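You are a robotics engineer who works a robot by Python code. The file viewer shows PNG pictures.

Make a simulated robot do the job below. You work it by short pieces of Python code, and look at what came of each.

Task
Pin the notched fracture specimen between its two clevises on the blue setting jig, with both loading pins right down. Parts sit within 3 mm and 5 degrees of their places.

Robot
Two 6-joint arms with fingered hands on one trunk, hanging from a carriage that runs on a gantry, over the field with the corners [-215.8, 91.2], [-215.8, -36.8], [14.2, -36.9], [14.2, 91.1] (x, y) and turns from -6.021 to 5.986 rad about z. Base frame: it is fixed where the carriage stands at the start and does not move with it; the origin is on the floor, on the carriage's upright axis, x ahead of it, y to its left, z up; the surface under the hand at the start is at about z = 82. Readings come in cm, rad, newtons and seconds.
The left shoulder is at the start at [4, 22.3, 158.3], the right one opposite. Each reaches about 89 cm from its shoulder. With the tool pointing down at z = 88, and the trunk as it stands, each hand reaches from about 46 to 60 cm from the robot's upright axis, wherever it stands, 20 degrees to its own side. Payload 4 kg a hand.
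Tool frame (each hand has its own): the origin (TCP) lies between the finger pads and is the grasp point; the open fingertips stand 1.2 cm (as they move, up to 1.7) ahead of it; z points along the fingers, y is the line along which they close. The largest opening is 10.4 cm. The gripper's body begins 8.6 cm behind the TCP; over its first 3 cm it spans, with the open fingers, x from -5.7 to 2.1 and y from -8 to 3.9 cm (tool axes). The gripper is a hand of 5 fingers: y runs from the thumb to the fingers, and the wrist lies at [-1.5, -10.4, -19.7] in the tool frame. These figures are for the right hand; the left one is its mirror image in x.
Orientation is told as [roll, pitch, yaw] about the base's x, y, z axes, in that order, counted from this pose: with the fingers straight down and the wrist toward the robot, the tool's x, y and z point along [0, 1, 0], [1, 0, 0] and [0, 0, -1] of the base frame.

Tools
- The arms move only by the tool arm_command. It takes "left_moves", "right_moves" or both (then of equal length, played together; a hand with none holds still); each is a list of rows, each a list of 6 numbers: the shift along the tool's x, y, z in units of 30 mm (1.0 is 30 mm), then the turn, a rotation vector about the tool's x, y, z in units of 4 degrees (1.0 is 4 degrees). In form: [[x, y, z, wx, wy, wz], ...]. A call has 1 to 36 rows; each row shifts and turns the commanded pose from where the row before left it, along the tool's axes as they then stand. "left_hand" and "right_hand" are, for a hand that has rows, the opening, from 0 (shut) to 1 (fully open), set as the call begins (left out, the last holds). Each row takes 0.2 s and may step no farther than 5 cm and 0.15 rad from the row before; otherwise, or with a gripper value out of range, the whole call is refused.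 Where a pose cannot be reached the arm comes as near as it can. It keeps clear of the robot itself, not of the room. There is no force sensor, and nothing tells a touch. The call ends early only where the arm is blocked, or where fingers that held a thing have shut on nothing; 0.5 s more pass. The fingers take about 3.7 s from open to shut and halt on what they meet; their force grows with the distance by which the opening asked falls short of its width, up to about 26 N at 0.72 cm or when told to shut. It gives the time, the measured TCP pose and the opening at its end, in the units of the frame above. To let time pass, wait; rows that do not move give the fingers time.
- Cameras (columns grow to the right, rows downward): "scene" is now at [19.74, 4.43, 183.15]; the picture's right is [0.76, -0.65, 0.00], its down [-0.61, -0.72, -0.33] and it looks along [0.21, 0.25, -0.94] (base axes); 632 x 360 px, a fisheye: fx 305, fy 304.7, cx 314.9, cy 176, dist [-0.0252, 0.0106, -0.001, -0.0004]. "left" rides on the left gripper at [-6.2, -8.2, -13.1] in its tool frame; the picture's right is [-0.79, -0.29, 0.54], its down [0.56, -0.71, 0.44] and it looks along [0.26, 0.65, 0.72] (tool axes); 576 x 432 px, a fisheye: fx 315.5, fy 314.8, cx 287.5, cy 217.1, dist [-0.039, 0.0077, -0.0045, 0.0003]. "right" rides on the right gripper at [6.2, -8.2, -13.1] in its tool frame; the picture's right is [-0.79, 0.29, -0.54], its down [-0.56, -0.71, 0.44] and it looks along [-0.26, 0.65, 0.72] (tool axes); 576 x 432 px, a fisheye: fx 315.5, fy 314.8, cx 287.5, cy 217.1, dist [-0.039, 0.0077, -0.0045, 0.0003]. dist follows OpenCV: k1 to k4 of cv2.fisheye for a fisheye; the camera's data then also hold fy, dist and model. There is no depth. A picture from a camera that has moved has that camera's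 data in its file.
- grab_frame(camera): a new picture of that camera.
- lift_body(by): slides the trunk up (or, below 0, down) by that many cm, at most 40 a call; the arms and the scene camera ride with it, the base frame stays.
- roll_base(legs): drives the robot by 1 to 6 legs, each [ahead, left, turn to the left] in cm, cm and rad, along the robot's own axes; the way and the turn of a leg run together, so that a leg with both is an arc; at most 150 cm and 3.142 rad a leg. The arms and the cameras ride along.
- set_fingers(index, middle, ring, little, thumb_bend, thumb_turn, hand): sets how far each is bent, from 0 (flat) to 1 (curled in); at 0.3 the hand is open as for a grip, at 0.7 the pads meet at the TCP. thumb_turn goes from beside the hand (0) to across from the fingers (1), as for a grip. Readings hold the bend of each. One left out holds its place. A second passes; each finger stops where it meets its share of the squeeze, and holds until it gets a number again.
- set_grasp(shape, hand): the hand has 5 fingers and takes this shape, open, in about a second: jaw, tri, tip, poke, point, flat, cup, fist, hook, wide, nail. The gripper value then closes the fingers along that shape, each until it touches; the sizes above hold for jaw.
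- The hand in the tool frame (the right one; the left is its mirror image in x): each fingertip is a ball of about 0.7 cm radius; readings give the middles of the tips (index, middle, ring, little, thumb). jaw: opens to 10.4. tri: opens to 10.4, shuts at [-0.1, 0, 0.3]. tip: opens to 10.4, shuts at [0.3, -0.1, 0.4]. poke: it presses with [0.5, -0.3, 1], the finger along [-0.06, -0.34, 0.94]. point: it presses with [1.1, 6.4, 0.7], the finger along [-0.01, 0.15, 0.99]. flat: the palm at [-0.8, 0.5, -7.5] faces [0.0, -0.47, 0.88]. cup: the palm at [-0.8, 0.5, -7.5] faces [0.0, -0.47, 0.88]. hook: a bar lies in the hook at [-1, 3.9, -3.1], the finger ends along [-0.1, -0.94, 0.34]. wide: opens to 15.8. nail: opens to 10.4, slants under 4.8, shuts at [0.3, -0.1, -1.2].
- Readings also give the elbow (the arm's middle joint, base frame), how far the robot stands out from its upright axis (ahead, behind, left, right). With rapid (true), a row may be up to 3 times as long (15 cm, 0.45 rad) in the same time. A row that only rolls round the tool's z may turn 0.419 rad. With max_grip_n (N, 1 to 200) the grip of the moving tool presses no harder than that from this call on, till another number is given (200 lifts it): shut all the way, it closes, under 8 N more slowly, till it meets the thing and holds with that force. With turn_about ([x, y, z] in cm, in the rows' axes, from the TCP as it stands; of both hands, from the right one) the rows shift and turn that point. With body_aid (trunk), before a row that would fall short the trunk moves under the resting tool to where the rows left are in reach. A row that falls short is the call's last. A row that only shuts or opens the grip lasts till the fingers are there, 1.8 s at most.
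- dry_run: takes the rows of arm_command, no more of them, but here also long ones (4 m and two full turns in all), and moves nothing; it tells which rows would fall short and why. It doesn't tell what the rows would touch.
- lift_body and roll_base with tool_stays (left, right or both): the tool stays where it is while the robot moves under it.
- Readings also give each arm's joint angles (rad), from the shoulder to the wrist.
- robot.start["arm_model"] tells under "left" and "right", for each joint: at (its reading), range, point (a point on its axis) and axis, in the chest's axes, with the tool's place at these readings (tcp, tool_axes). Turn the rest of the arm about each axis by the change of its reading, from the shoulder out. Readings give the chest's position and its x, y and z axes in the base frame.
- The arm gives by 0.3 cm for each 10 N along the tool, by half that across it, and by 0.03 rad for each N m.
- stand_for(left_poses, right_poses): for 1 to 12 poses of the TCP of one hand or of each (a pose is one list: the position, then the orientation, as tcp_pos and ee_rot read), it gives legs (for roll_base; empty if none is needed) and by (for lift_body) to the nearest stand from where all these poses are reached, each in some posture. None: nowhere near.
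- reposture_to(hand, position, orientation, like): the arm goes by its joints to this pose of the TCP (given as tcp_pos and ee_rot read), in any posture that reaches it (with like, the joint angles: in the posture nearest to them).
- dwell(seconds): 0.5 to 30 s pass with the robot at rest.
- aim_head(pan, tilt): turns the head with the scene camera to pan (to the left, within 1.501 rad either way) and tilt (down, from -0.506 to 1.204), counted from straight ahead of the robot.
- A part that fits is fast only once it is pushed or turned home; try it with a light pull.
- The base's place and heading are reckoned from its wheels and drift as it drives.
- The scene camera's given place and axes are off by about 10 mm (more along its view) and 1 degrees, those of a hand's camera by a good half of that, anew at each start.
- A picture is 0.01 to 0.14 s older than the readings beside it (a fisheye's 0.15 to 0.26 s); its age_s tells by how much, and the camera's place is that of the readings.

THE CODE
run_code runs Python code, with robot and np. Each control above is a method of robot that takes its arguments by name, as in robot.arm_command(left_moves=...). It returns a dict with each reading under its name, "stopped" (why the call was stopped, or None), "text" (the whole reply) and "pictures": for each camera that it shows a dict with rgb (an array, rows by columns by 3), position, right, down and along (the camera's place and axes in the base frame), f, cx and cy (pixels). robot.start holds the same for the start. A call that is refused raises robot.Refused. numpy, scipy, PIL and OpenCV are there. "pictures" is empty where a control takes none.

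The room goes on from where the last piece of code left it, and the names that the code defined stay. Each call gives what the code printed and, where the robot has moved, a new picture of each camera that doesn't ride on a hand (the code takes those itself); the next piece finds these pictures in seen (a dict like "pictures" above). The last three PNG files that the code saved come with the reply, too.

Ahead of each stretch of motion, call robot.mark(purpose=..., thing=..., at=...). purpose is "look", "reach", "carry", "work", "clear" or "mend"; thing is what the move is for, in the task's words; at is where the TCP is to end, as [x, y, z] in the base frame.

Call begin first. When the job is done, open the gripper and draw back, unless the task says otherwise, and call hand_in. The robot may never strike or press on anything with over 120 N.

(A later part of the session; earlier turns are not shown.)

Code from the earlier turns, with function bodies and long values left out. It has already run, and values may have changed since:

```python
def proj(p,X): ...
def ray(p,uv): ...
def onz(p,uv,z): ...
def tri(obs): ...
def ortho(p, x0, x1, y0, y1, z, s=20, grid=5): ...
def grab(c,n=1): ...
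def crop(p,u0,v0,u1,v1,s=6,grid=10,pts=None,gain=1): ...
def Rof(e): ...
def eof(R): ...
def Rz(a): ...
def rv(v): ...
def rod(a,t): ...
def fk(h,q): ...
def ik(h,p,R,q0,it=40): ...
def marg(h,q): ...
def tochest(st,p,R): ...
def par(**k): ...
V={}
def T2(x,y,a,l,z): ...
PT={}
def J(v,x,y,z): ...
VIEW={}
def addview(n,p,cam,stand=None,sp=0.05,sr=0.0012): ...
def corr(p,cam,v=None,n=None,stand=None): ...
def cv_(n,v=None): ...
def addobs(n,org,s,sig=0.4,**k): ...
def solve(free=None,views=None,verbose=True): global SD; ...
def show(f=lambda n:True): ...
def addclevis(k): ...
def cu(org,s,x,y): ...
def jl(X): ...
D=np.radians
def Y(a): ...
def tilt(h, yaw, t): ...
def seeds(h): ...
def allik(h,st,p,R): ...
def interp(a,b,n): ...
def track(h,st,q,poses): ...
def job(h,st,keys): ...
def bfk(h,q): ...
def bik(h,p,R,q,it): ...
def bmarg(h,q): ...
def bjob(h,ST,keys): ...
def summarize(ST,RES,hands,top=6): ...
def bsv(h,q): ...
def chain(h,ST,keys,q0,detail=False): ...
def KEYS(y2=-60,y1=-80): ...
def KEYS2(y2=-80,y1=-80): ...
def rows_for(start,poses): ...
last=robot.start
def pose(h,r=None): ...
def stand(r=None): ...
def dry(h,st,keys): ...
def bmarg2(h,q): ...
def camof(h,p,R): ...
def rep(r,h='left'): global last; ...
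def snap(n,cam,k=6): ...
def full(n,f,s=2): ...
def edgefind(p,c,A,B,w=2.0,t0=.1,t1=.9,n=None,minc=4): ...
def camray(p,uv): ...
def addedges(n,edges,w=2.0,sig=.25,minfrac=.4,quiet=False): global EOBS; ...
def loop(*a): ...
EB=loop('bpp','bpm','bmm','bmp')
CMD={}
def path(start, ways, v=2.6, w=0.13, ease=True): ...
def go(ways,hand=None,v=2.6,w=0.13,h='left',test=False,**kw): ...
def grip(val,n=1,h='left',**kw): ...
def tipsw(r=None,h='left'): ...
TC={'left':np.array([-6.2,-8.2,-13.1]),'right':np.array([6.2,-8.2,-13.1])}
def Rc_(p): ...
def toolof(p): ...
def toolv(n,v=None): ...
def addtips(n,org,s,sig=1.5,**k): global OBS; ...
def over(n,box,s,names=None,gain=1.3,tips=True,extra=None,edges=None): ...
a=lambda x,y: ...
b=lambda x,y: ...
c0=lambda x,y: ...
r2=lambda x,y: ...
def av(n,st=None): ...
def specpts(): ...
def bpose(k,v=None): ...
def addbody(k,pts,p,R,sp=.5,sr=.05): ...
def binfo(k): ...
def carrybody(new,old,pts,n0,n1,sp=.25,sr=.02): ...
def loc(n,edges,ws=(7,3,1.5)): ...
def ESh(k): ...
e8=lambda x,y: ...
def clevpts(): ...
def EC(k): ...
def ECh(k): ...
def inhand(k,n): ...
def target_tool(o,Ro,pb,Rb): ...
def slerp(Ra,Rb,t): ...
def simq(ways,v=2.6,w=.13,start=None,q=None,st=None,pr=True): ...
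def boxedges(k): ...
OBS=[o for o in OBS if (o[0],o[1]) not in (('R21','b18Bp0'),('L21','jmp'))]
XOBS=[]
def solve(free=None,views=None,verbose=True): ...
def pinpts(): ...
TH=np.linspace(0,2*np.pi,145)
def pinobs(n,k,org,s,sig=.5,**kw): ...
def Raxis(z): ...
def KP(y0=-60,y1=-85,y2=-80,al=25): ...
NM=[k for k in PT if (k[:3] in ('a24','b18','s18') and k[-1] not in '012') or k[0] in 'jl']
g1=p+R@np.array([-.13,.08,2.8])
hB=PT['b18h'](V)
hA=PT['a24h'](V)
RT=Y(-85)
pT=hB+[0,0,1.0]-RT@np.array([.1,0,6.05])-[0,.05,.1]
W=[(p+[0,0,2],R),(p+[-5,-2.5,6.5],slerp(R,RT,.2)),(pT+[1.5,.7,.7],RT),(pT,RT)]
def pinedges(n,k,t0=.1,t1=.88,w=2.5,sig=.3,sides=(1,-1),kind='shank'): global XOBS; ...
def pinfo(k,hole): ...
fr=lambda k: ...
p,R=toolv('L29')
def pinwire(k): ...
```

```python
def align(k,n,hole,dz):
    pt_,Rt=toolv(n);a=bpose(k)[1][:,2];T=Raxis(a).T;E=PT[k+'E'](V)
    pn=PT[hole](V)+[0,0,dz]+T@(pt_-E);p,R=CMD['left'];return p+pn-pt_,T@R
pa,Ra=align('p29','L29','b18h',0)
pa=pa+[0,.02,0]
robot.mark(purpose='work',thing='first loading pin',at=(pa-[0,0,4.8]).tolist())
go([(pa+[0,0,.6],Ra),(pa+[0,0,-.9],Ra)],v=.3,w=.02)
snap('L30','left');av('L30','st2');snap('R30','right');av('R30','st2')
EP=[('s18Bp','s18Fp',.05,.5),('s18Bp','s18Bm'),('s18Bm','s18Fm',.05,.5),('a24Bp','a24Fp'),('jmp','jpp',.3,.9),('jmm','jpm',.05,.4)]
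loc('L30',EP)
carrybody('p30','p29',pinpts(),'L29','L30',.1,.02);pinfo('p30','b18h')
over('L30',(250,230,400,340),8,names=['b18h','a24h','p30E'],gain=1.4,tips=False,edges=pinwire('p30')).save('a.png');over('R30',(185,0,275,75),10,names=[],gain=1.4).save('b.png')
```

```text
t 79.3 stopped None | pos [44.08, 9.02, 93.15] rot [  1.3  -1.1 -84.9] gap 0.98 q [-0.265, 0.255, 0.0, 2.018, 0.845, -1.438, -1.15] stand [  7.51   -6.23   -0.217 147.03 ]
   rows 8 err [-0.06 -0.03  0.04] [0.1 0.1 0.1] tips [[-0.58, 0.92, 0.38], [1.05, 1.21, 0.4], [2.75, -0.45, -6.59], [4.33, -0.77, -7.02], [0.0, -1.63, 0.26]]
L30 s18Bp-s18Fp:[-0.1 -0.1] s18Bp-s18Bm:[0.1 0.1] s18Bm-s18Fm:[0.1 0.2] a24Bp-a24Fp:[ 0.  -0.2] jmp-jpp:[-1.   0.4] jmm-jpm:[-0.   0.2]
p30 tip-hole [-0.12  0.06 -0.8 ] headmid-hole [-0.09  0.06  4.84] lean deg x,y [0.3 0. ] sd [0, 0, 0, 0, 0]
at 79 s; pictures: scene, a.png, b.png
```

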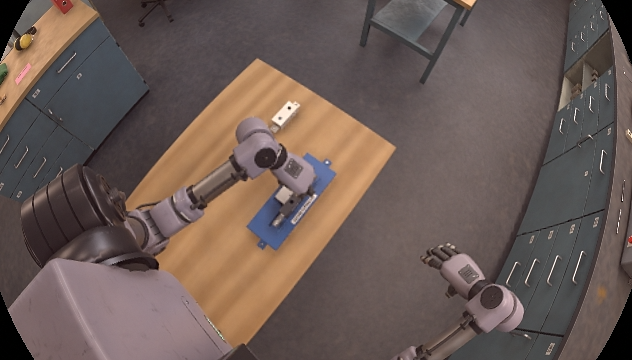

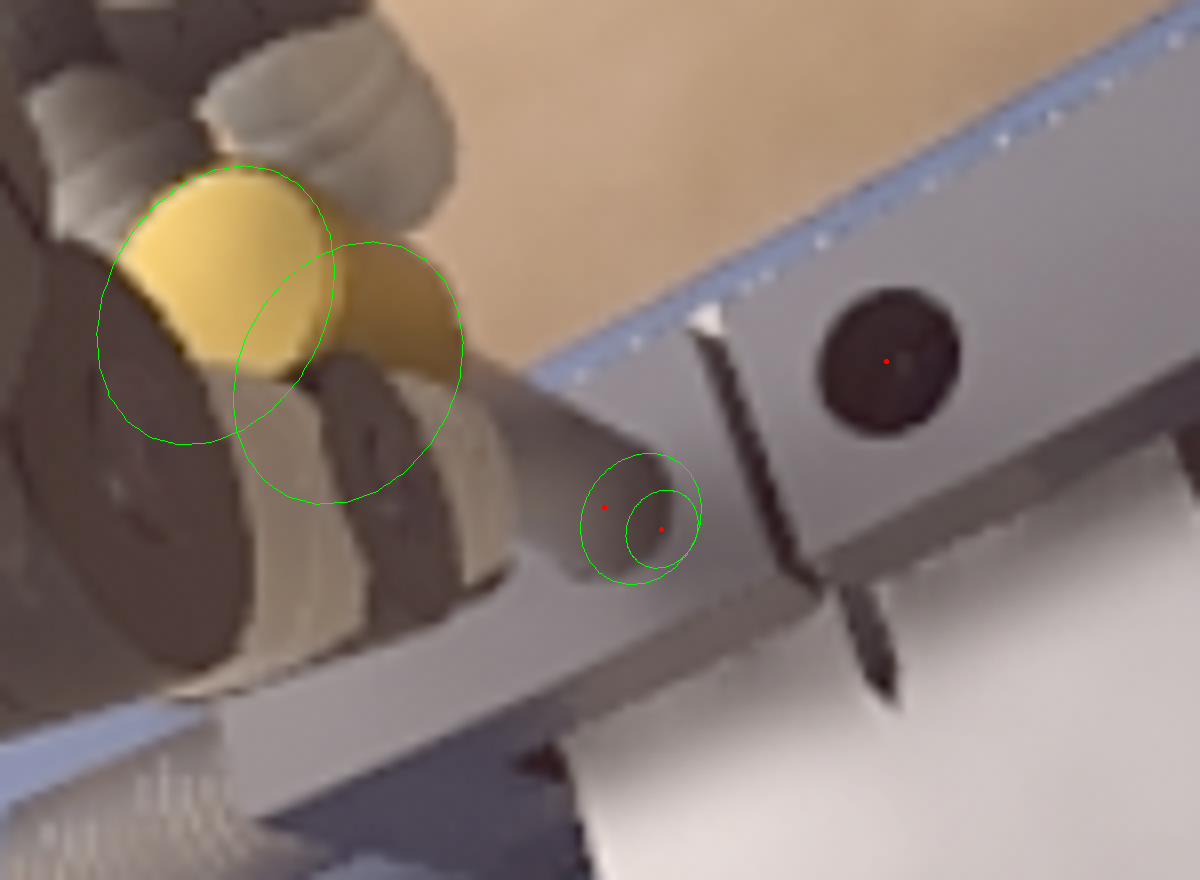

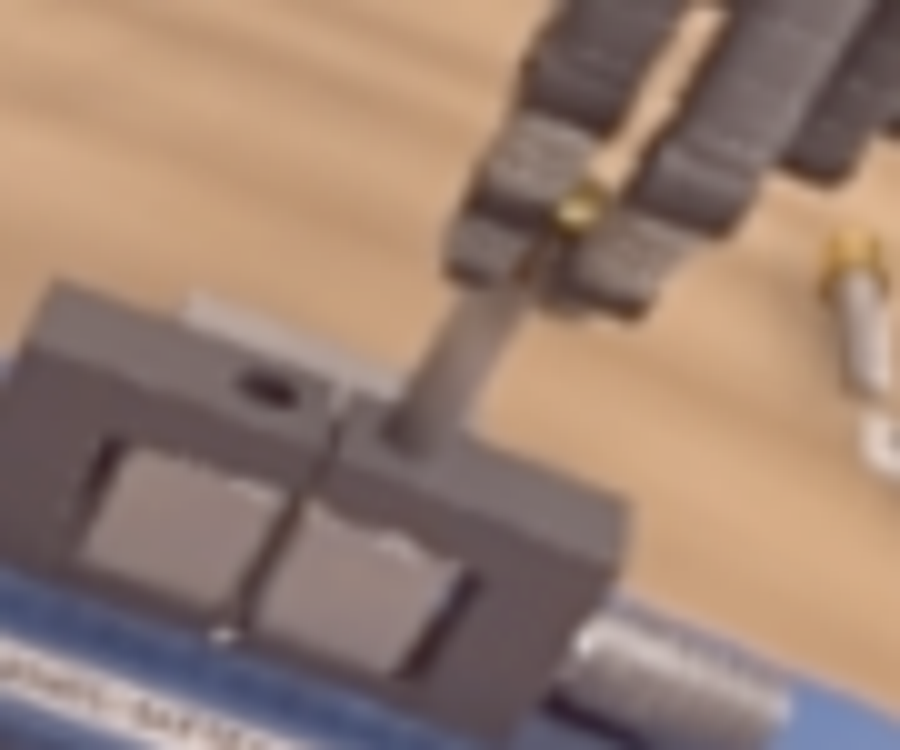

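```python
p,R=CMD['left']
go([(p+[.02,0,-4.1],R)],v=.4)
snap('L31','left');av('L31','st2');snap('R31','right');av('R31','st2')
loc('L31',EP)
carrybody('p31','p29',pinpts(),'L29','L31',.1,.02);pinfo('p31','b18h')
over('L31',(230,220,400,340),7,names=['b18h','a24h','p31E'],gain=1.4,tips=False,edges=pinwire('p31')[:48]).save('a.png');over('R31',(185,0,275,75),10,names=[],gain=1.4).save('b.png')
```

```text
t 82.0 stopped None | pos [44.13, 8.97, 89.35] rot [  1.3  -1.1 -84.9] gap 0.98 q [-0.25, 0.22, 0.0, 1.887, 0.831, -1.372, -1.25] stand [  7.5    -6.21   -0.217 147.05 ]
   rows 12 err [-0.03 -0.08  0.34] [0.05 0.1  0.1 ] tips [[-0.58, 0.92, 0.38], [1.06, 1.16, 0.38], [2.75, -0.45, -6.59], [4.33, -0.77, -7.02], [-0.02, -1.66, 0.26]]
L31 s18Bp-s18Fp:[-0.2 -0.1] s18Bp-s18Bm:[0.1 0.1] s18Bm-s18Fm:[0.2 0.1] a24Bp-a24Fp:[ 0.1 -0.1] jmp-jpp:[-0.  0.] jmm-jpm:[-0.   0.1]
p31 tip-hole [-0.06  0.06 -4.72] headmid-hole [-0.04  0.06  0.92] lean deg x,y [0.2 0. ] sd [0, 0, 0, 0, 0]
at 82 s; pictures: scene, a.png, b.png
```

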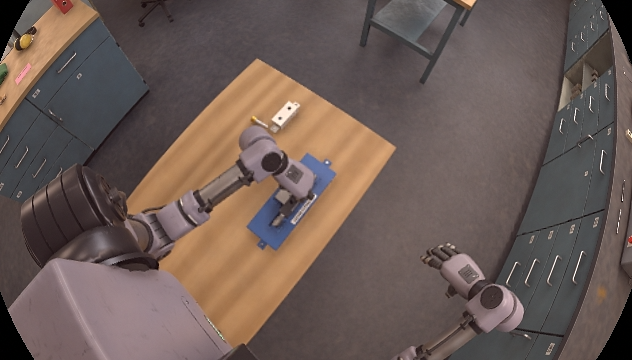

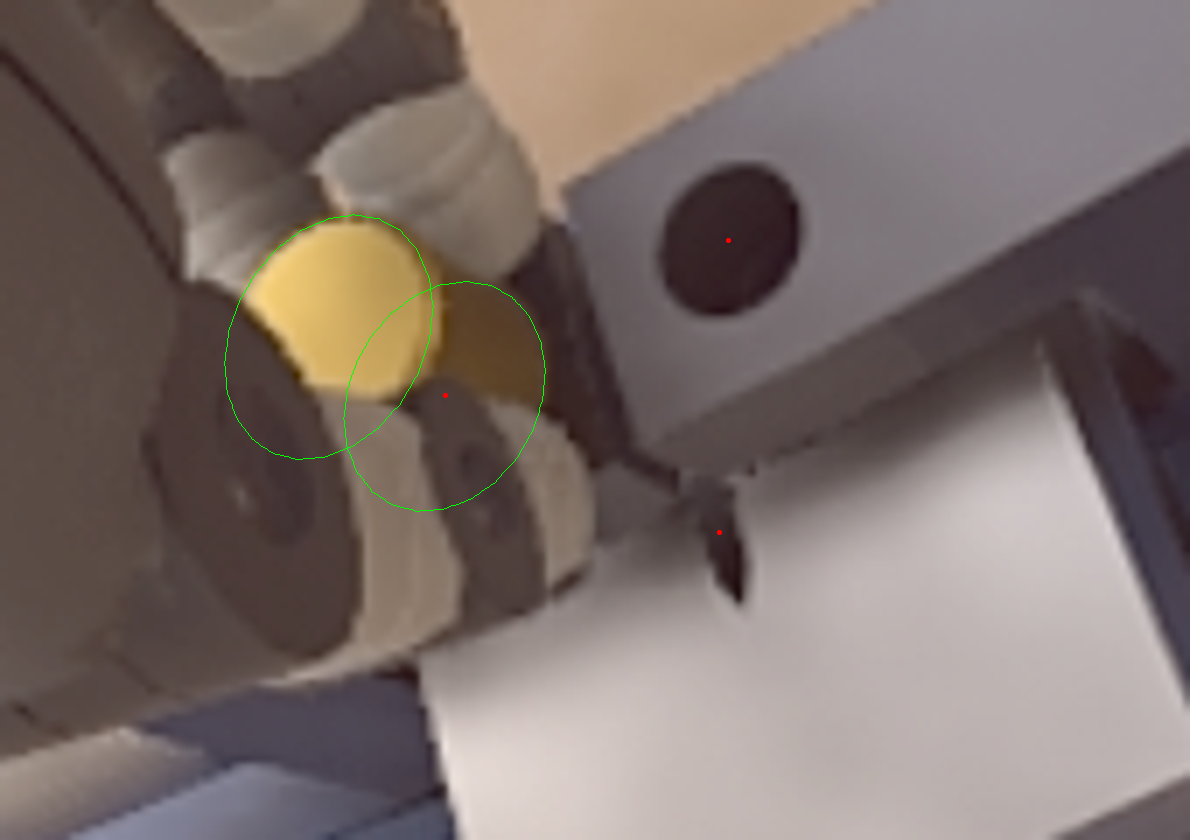

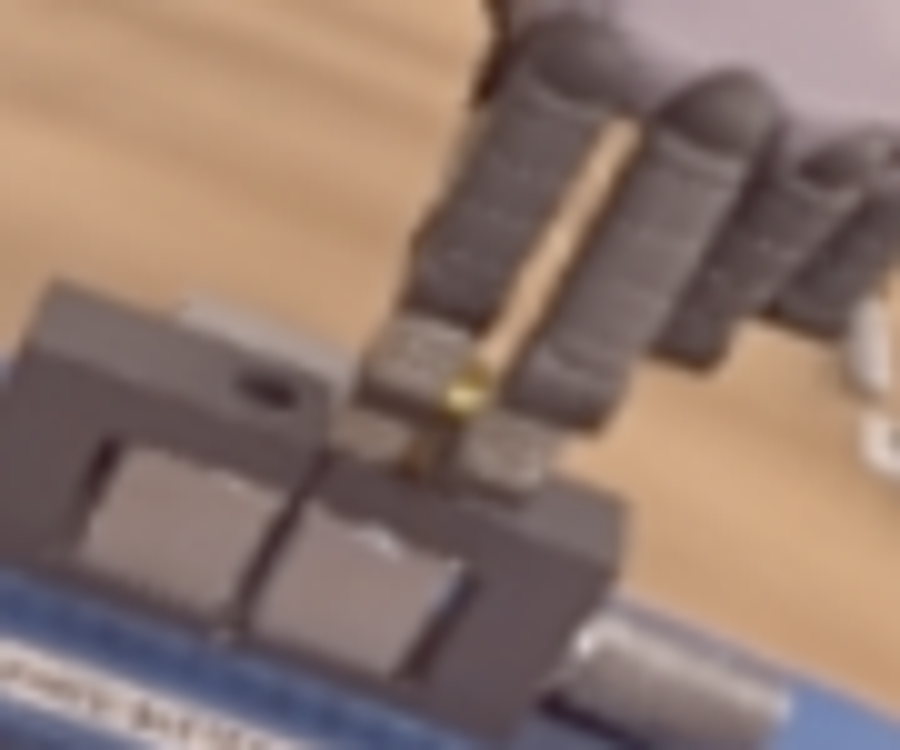

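```python
p,R=CMD['left']
robot.mark(purpose='clear',thing='first loading pin',at=(p+[0,0,4]).tolist())
go([(p+[0,0,.15],R)],hand=0.45)
grip(0.45)
go([(p+[0,0,2.5],R),(p+[1.5,1.5,4.5],R)],v=1.5)
snap('L32','left');av('L32','st2');snap('R32','right');av('R32','st2')
loc('L32',EP)
addbody('p32',pinpts(),PT['b18h'](V),np.eye(3),[.05,.05,.3],.005)
over('L32',(250,220,420,340),7,names=['a24h'],gain=1.4,tips=False,edges=pinwire('p32')[:48]).save('a.png');over('R32',(185,0,275,75),10,names=[],gain=1.4).save('b.png')
```

```text
t 82.7 stopped None | pos [44.16, 8.95, 89.34] rot [  1.3  -1.1 -84.9] gap 1.19 q [-0.248, 0.218, 0.0, 1.887, 0.829, -1.374, -1.25] stand [  7.51   -6.22   -0.217 147.03 ]
   rows 1 err [-0.   -0.1   0.18] [0.1 0.1 0.1] tips [[-0.58, 1.0, 0.34], [0.97, 1.18, 0.32], [2.75, -0.45, -6.59], [4.33, -0.77, -7.02], [-0.04, -1.92, 0.23]]
t 83.4 stopped None | pos [44.13, 8.89, 89.31] rot [  1.3  -1.1 -84.9] gap 4.35 q [-0.248, 0.218, 0.0, 1.883, 0.827, -1.372, -1.251] stand [  7.51   -6.22   -0.217 147.03 ]
   tips [[-0.81, 2.93, 0.37], [1.07, 2.97, 0.41], [2.58, -0.83, -5.74], [4.22, -0.92, -6.34], [-0.03, -3.18, 0.31]] bend [0.52, 0.52, 0.96, 0.98, 0.56, 1.0]
t 84.9 stopped None | pos [45.56, 10.39, 93.8] rot [  1.3  -1.1 -84.9] gap 4.64 q [-0.236, 0.323, 0.0, 1.993, 0.908, -1.424, -1.134] stand [  7.51   -6.22   -0.217 147.03 ]
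   rows 5 err [-0.1  -0.16  0.29] [0.1 0.1 0.1] tips [[-0.81, 3.06, 0.41], [1.03, 3.1, 0.41], [2.57, -0.74, -5.66], [4.2, -0.92, -6.13], [-0.03, -3.18, 0.31]]
L32 s18Bp-s18Fp:[-0.1 -0.1] s18Bp-s18Bm:[0.1 0.1] s18Bm-s18Fm:[0.1 0.1] a24Bp-a24Fp:[ 0.1 -0. ] jmp-jpp:[-0.1 -0.1] jmm-jpm:[-0.   0.2]
at 85 s; pictures: scene, a.png, b.png
```

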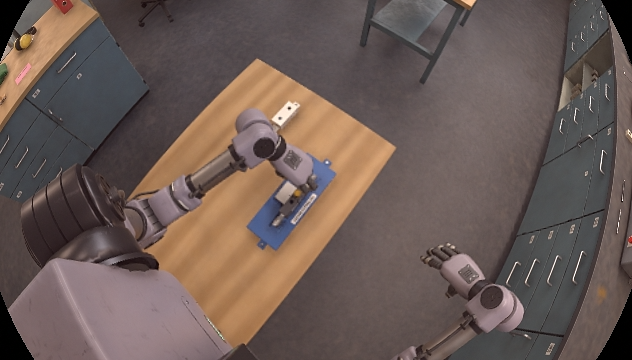

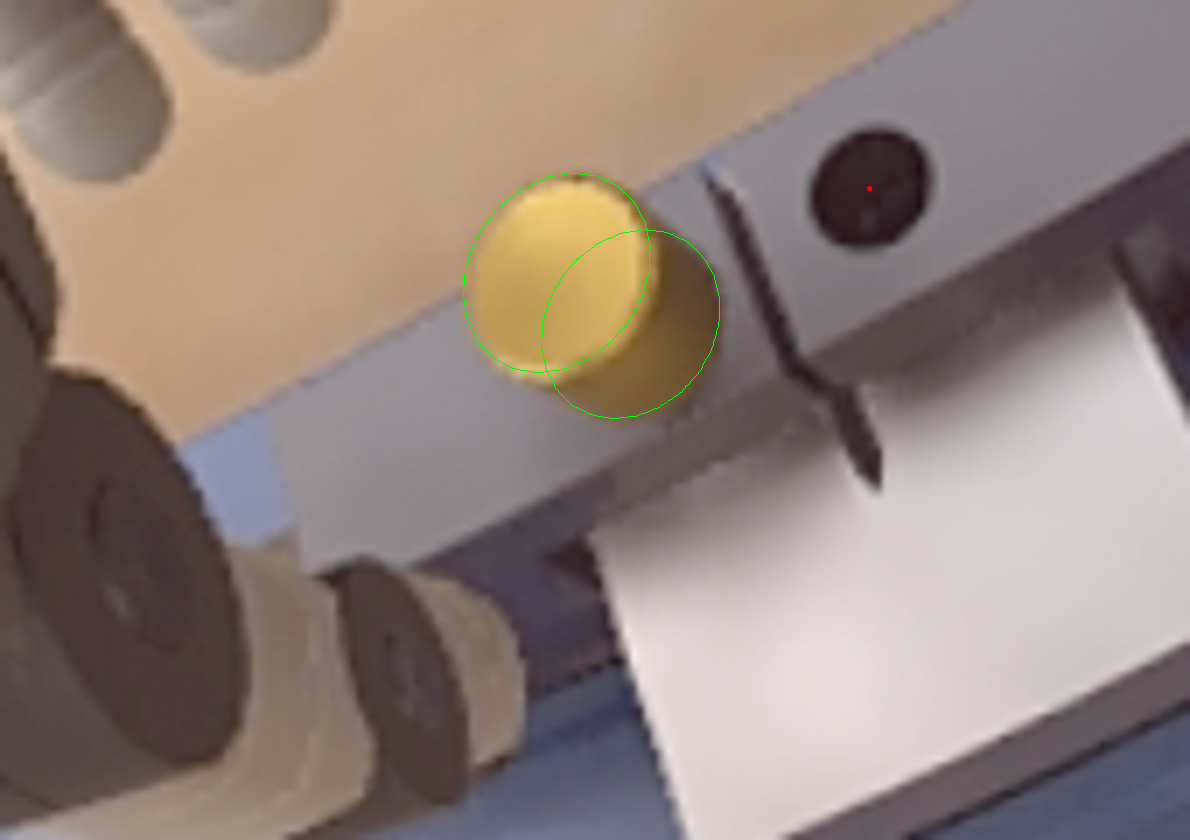

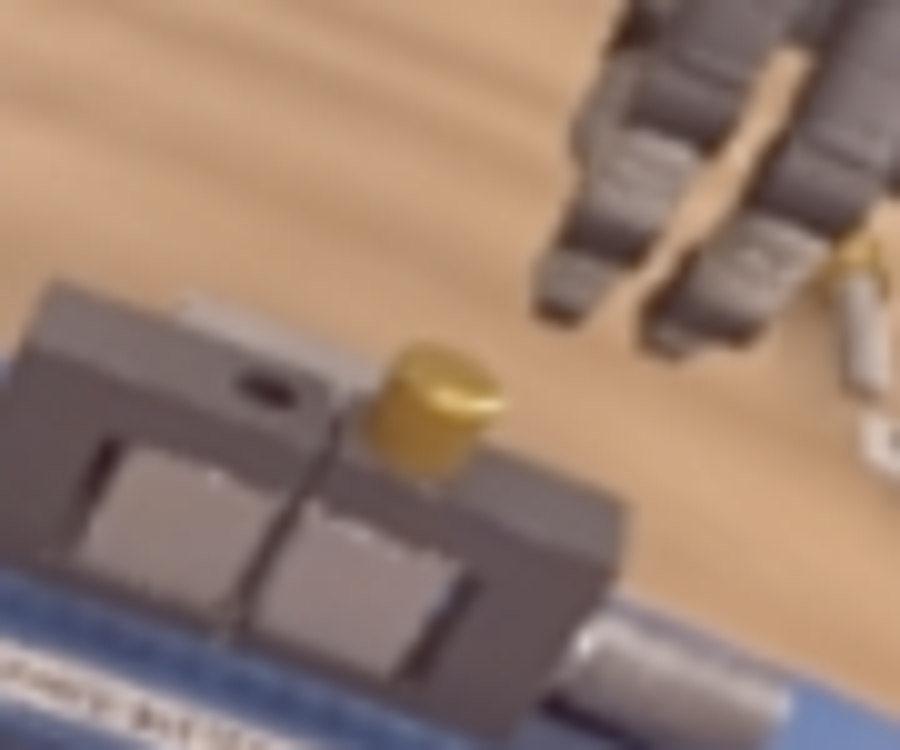

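```python
def unit(a): a=np.array(a,float);return a/np.linalg.norm(a)
def frame(u,d): u=unit(u);d=unit(d-u*(u@d));return np.c_[u,d,np.cross(u,d)]
ut=unit([-.68,3.35,.08]);al=D(33)
Ft=frame(ut,np.array([-np.cos(al),0,np.sin(al)]));ct=np.array([-.35,-.05,.33])
aq=bpose('q0')[1][:,2];uw=unit(np.cross(aq,[0,0,1]))
Rpick=frame(uw,-aq)@Ft.T;ppick=PT['q0M'](V)-[0,0,.08]-Rpick@ct
print(ppick,np.degrees(eof(Rpick)))
for nm,x in dict(mid=[1.9,3,-1.6],ring=[3.9,3,-2],little=[5.8,2,-3],little2=[5.8,-1,-5],cam=TC['left'],wrist=[1.5,-10.4,-19.7]).items(): print(nm,(ppick+Rpick@x-[0,0,V['zt']]).round(1))
def ins(y): 
    R=frame([np.cos(D(y)),np.sin(D(y)),0],np.array([0,0,-1.]))@Ft.T;return PT['a24h'](V)+[0,0,.8]-R@ct,R
pre=ppick+[0,.5,3.2]
qs=simq([(pre+[-1,-2,3],Rpick),(pre,Rpick),(ppick,Rpick)])
for y in (-80,-90,-100,-110):
    pi_,Ri=ins(y);print(y,(pi_+Ri@TC['left']).round(1),(pi_+Ri@[1.5,-10.4,-19.7]).round(1))
    simq([(ppick+[0,0,3],Rpick),(ppick+[-3,-5,9],slerp(Rpick,Ri,.25)),(pi_+[0,1,7],Ri),(pi_+[0,0,6],Ri),(pi_,Ri)],start=(ppick,Rpick),q=qs[-1])
```

```text
[56.83251187 38.06772571 83.03867344] [-27.4297508    4.13593912  16.56332892]
mid [59.  41.3  1.5]
ring [58.4 43.1  0.9]
little [56.9 44.9  1. ]
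little2 [53.9 45.   3. ]
cam [49.8 36.5 16.2]
wrist [45.1 45.4 18.7]
n 18 maxerr 0.0001 maxstep 0.21 minsv 0.144 marg 0.52 q [-0.1   0.66  0.    1.08  1.36 -0.5  -0.1 ]
-80 [25.7 13.5 90. ] [23.6 17.  99.5]
n 21 maxerr 0.0001 maxstep 0.34 minsv 0.071 marg 0.30 q [-0.69  0.14  0.    1.91  1.68 -0.24 -2.7 ]
-90 [26.7 16.2 90. ] [25.2 20.1 99.5]
n 22 maxerr 0.0001 maxstep 0.29 minsv 0.103 marg 0.27 q [-0.66  0.25  0.    1.89  1.76 -0.38 -2.73]
-100 [28.2 18.8 90. ] [27.4 22.8 99.5]
n 23 maxerr 0.0049 maxstep 0.62 minsv 0.004 marg 0.24 q [-0.63  0.35  0.    1.85  1.82 -0.52 -2.76]
-110 [30.1 21.  90. ] [30.  25.1 99.5]
n 23 maxerr 0.0001 maxstep 1.03 minsv 0.021 marg 0.04 q [-0.57  0.42  0.    1.8   1.85 -0.69 -2.78]
at 85 s; pictures: none, as the robot has not moved
```

```python
robot.mark(purpose='reach',thing='second loading pin',at=ppick.tolist())
rep(robot.set_grasp(shape='tip',hand='left'));print(last['left_fingertips'])
W=[(pre+[-1,-2,3],Rpick),(pre,Rpick)]
go(W,test=True);go(W,hand=0.42)
snap('L33','left');av('L33','st2');snap('R33','right');av('R33','st2')
over('L33',(230,130,470,350),6,names=['q0E','q0M','bmp','bmm','bhm'],gain=1.3,edges=pinwire('q0')).save('a.png');over('R33',(235,0,325,65),11,names=[],gain=1.4).save('b.png');full('L33','c.png')
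```

```text
t 85.8 stopped None | pos [45.52, 10.4, 93.78] rot [  1.3  -1.1 -84.9] gap 9.8 q [-0.237, 0.323, 0.0, 1.991, 0.908, -1.422, -1.136] stand [  7.51   -6.22   -0.217 147.03 ]
[[-1.11, 5.59, 0.36], [1.01, -0.27, -4.39], [2.57, -0.74, -5.66], [4.2, -0.92, -6.13], [0.03, -5.85, 0.06]]
17 every row is in reach
left fingertips at the last pose, as now bent (base frame): [[62.4, 39.0, 86.2], [55.9, 41.3, 89.9], [54.9, 43.0, 90.2], [54.3, 44.6, 90.1], [51.1, 36.8, 86.8]]
t 89.6 stopped None | pos [56.8, 38.35, 86.35] rot [-27.7   3.9  16.6] gap 4.34 q [-0.199, 0.735, 0.0, 1.244, 1.283, -0.483, 0.099] stand [  7.51   -6.23   -0.217 147.04 ]
   rows 17 err [-0.03 -0.22  0.11] [-0.17 -0.3   0.01] tips [[-0.82, 2.83, 0.38], [1.08, -0.37, -4.72], [2.57, -0.74, -5.66], [4.2, -0.92, -6.13], [0.03, -2.99, 0.3]]
at 90 s; pictures: scene, a.png, b.png, c.png
```

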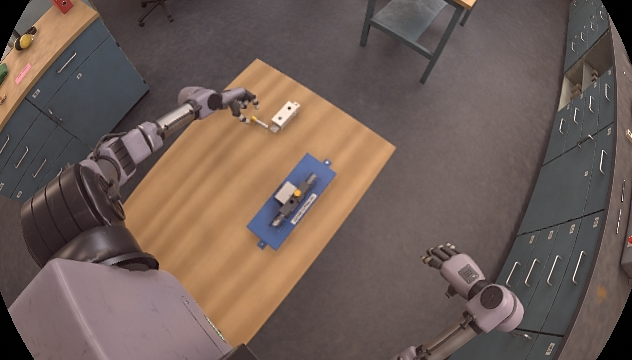

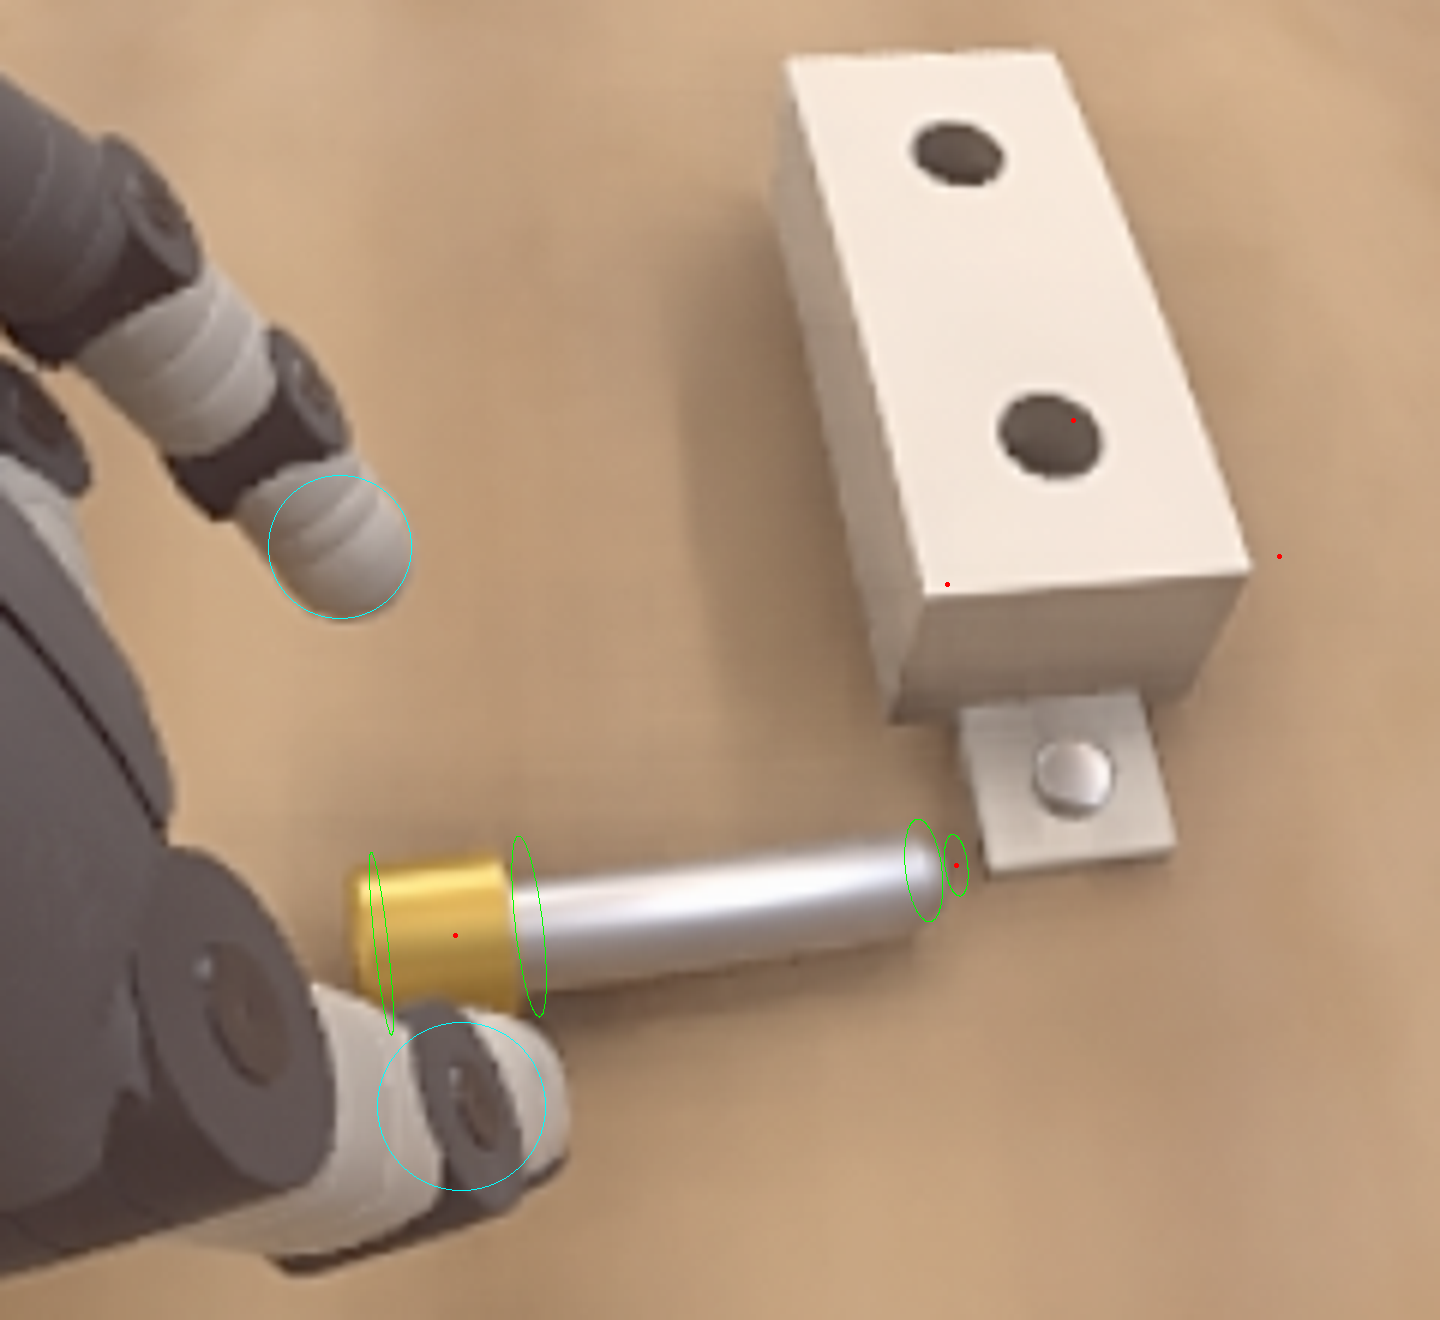

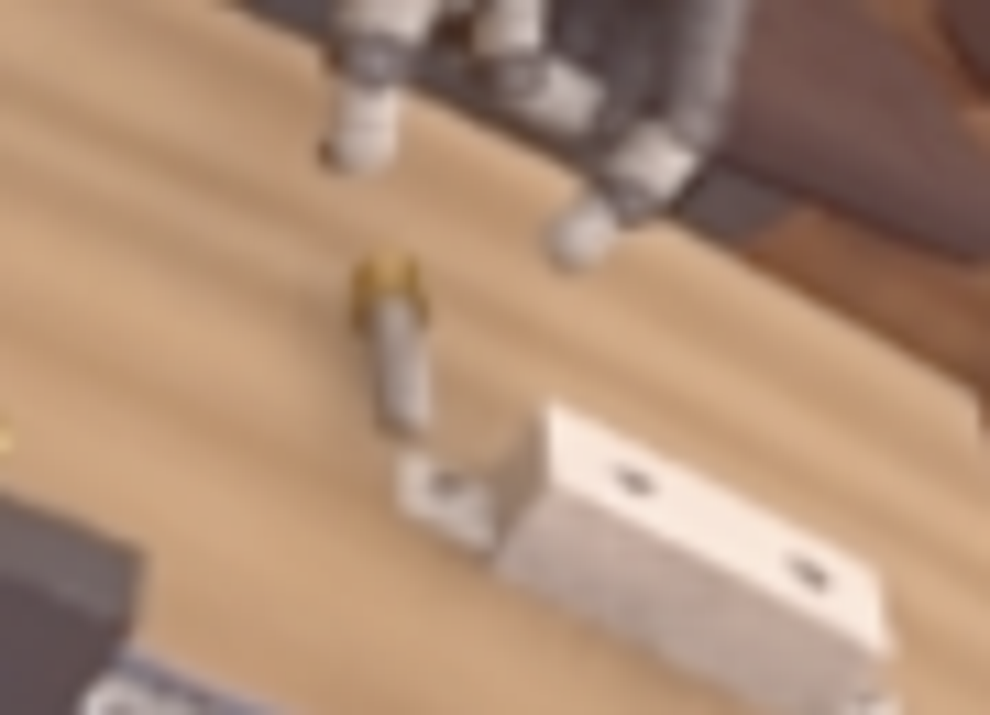

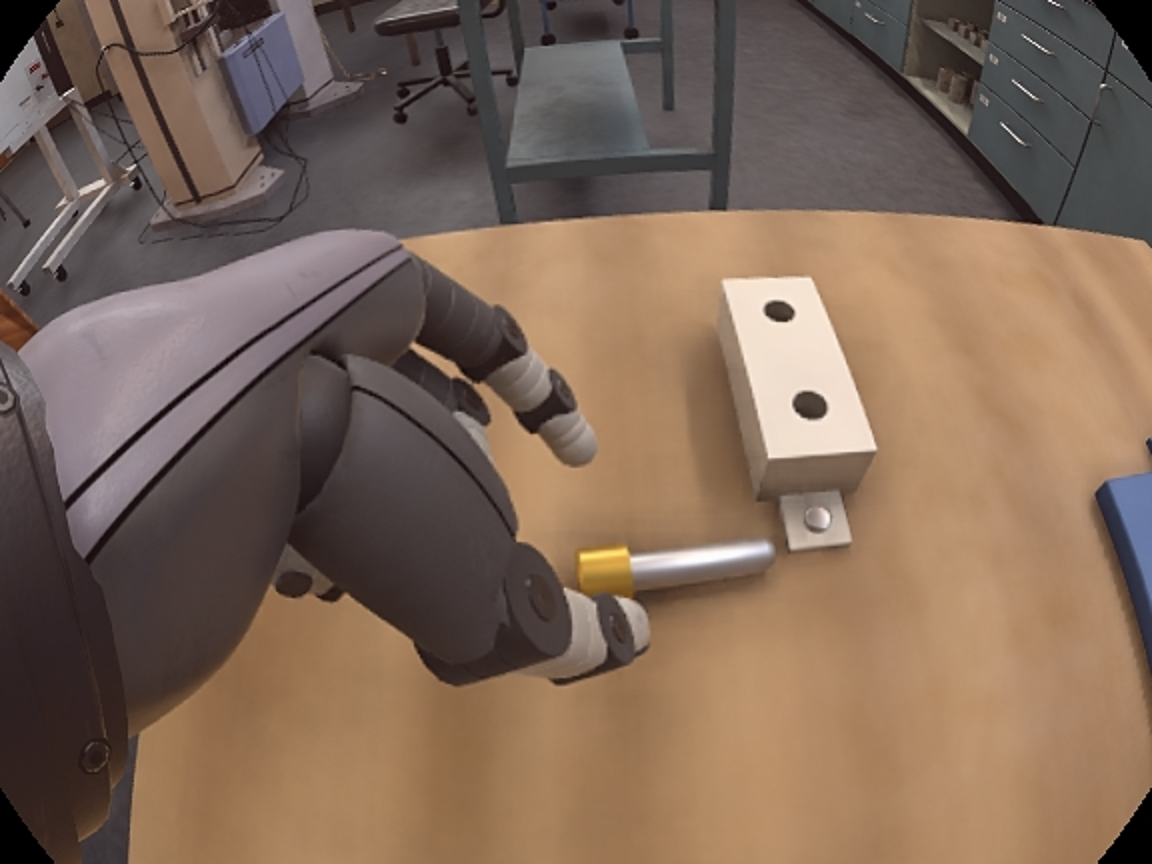

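```python
addobs('L33',(230,130),6,bpp=(783,57),bpm=(1053,48),bmm=(1253,568),bmp=(925,598),bmp0=(893,723,.7),bhp=(958,154,.3),bhm=(1051,436,.3),q0E=(942,878,.7))
pinobs('L33','q0',(230,130),6,shank=[(560,872),(860,838),(570,988),(860,945)],head=[(380,863),(470,854)],top=[(346,900),(352,960)],under=[(505,875),(514,940),(523,990)])
addobs('L33',(0,0),2,sig=.7,jpp=(1106,481),jpp0=(1095,494))
addobs('R33',(235,0),11,sig=.5,bhm=(633,482),bhp=(809,573),q0M=(388,290),b18Bm=(147,555),jpp=(0,0,1e3))
OBS=[o for o in OBS if o[3]<100]
addtips('L33',(230,130),6,i=(340,551),t=(482,1100))
solve();show(lambda n:n[:2] in('st',) or n[:4]=='left' or n in('pS','pH','pR','pr','zt'))
p,R=toolv('L33');print(p,CMD['left'][0]);print(PT['q0M'](V),PT['q0E'](V),bpose('q0')[1][:,2])
# thumb and index tips as seen, in the tool frame
for n,nm,xy,yy in [('L33','t',(482,1100),-2.99),('L33','i',(340,551),2.83)]:
    c=cv_(n);d=R.T@ray(c,cu((230,130),6,*xy));o=R.T@(c['position']-p);print(nm,o+d*(yy-o[1])/d[1],o+d*(.33-o[2])/d[2])
```

```text
cost 706.4 1178
big L26 bmm [-1.   1.9]
bigx L3 q0head [0.2 0.6 2.9]
bigx L0 q0shank [-0.7 -0.8 -2.8 -3.7]
left_t0=-0.143±0.025; left_r0=-0.006±0.001; left_t1=0.780±0.026; left_r1=0.005±0.001; left_t2=-0.356±0.040; left_r2=0.006±0.001; zt=81.878±0.025; st0_x=0.125±0.104; st0_y=-0.018±0.105; st0_a=0.000±0.002; pR=0.952±0.010; pH=1.683±0.026; pr=0.583±0.007; pS=4.794±0.038; st2_x=-0.022±0.048; st2_y=0.073±0.050; st2_a=-0.000±0.001
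[56.73555014 38.32480592 86.54697405] [56.83251187 38.56772571 86.23867344]
[56.85356832 37.56428477 83.05475195] [57.40843267 31.98279169 82.50718979] [-0.09845581  0.99038698  0.0971601 ]
t [-0.11763743 -2.99        0.3992561 ] [-0.1465178  -3.02054308  0.33      ]
i [-0.79006483  2.83        0.41728868] [-0.82207149  2.75394988  0.33      ]
at 90 s; pictures: none, as the robot has not moved
```

```python
ct=np.array([-.38,-.05,.34])
p,R=CMD['left'];pg=p+(PT['q0M'](V)-[0,0,.08]-toolv('L33')[1]@ct)-toolv('L33')[0]
go([(pg+[0,0,1.5],R),(pg,R)],v=1.0)
snap('L34','left');av('L34','st2');snap('R34','right');av('R34','st2')
loc('L34',EB)
pinedges('L34','q0',t0=.1,t1=.85)
p,R=toolv('L34');print(R.T@(PT['q0M'](V)-p),'world',PT['q0M'](V)-p-R@ct)
over('L34',(230,160,430,350),6,names=['q0E','q0M','bmp','bmm','bhm'],gain=1.3,edges=pinwire('q0')).save('a.png');over('R34',(235,0,325,65),11,names=[],gain=1.4).save('b.png')
```

```text
t 91.0 stopped None | pos [57.02, 38.19, 83.15] rot [-27.6   3.8  16.6] gap 4.33 q [-0.094, 0.67, 0.0, 1.068, 1.388, -0.494, -0.119] stand [  7.52   -6.21   -0.217 147.04 ]
   rows 5 err [ 0.15 -0.11  0.36] [-0.09 -0.34  0.07] tips [[-0.82, 2.83, 0.38], [1.08, -0.37, -4.72], [2.57, -0.74, -5.66], [4.2, -0.92, -6.13], [0.03, -2.99, 0.3]]
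L34 bpp-bpm:[-0.1 -0. ] bpm-bmm:[0.  0.2] bmm-bmp:[-0.1  0. ] bmp-bpp:[0.1 0. ]
L34 q0 shank [(array([2.1, 2.1]), np.float64(0.32)), (array([1.1, 0.6]), np.float64(1.0))]
[-0.55337735 -0.12667269  0.35094048] world [-0.02339438 -0.17251807  0.07581767]
at 91 s; pictures: scene, a.png, b.png
```

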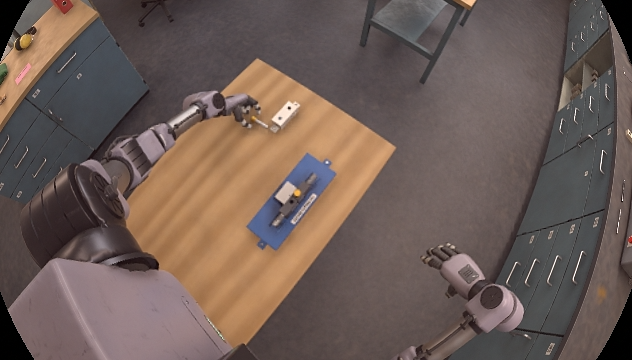

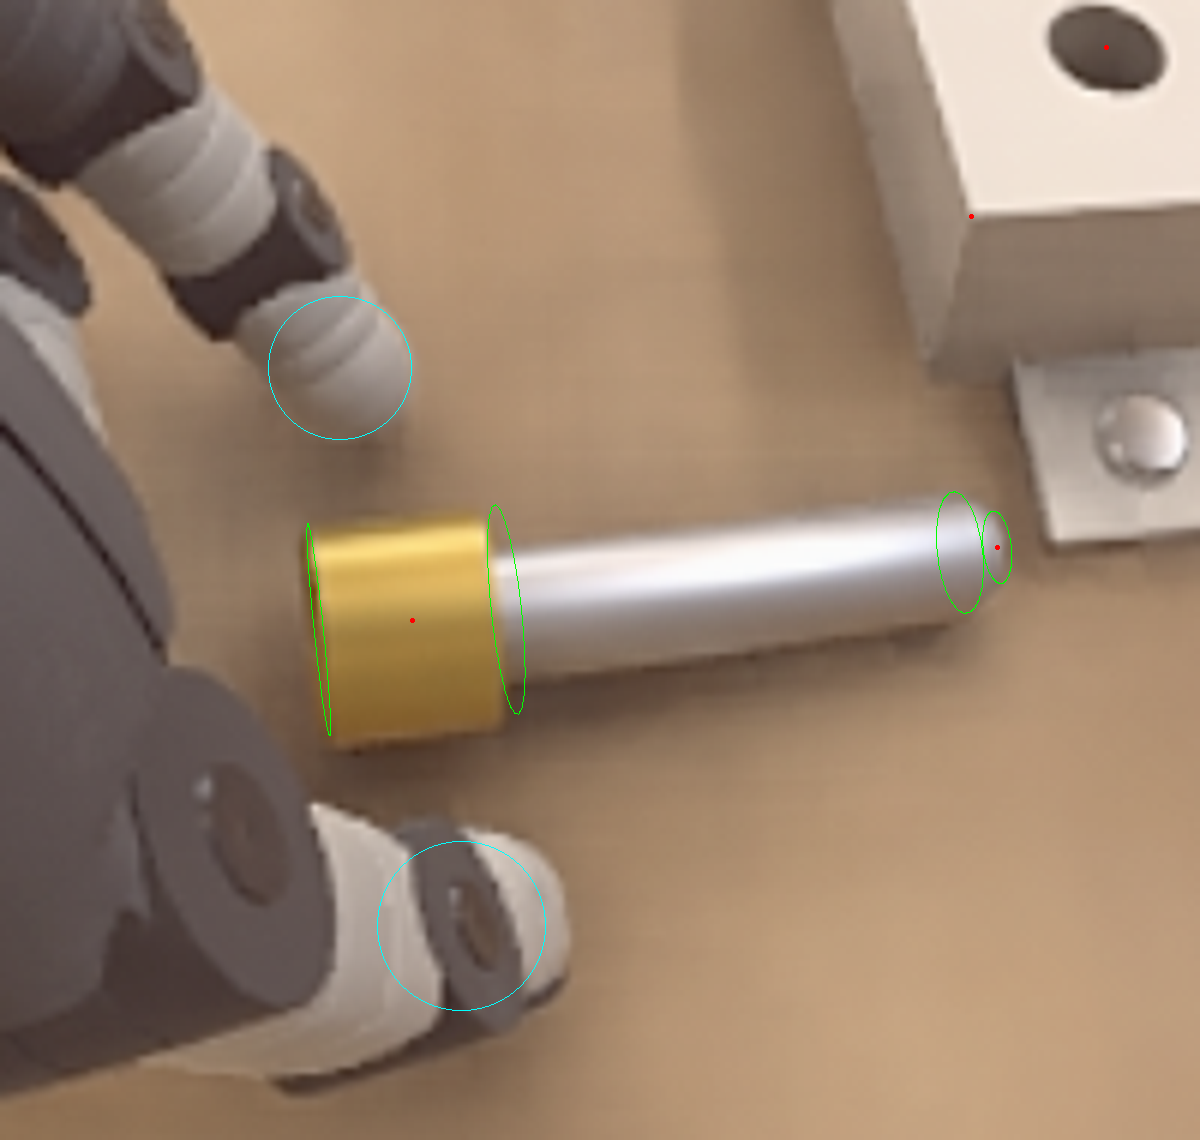

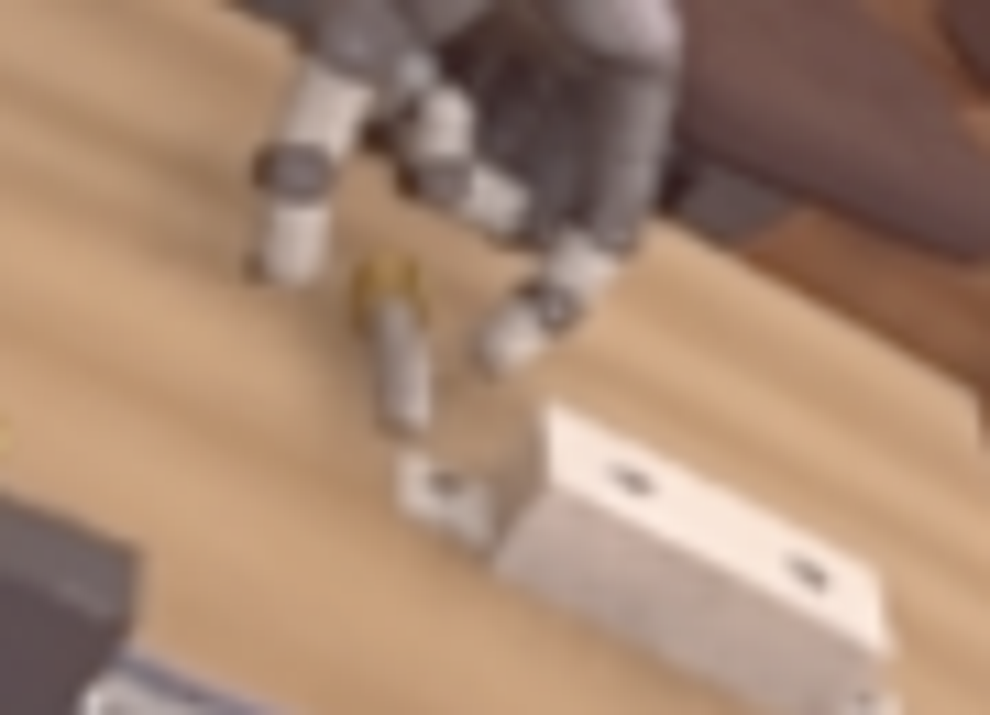

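```python
grip(0.0,max_grip_n=12)
if last['left_finger_gap']>1.9: grip(0.0,n=2)
snap('L35','left');av('L35','st2')
over('L35',(230,160,430,350),5,names=['q0E','q0M'],gain=1.3).save('a.png')
if last['left_finger_gap']>0.7:
    robot.mark(purpose='carry',thing='second loading pin',at=ins(-90)[0].tolist())
    p,R=CMD['left'];go([(p+[0,0.1,3],R)],v=.9)
    snap('L36','left');av('L36','st2');snap('R36','right');av('R36','st2')
    over('L36',(230,160,430,350),6,names=[],gain=1.3,tips=False).save('b.png');over('R36',(235,0,325,65),11,names=[],gain=1.4).save('c.png')
```

```text
t 93.3 stopped None | pos [56.79, 38.28, 83.05] rot [-27.6   4.3  16.5] gap 1.35 q [-0.096, 0.672, 0.0, 1.07, 1.381, -0.501, -0.108] stand [  7.51   -6.21   -0.217 147.04 ]
   tips [[-0.59, 1.03, 0.33], [0.99, -0.34, -5.1], [2.6, -0.66, -6.19], [4.16, -0.85, -6.63], [-0.09, -1.92, 0.29]] bend [0.68, 0.96, 0.99, 0.99, 0.62, 1.0]
t 94.8 stopped None | pos [56.85, 38.37, 85.94] rot [-27.4   4.   16.7] gap 1.3 q [-0.188, 0.723, 0.0, 1.229, 1.279, -0.483, 0.086] stand [  7.5    -6.23   -0.217 147.03 ]
   rows 5 err [-0.02 -0.03  0.15] [ 0.02 -0.12  0.11] tips [[-0.61, 1.14, 0.39], [1.02, -0.2, -5.88], [2.67, -0.43, -6.44], [4.26, -0.68, -7.14], [0.07, -1.68, 0.3]]
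at 95 s; pictures: scene, a.png, b.png, c.png
```

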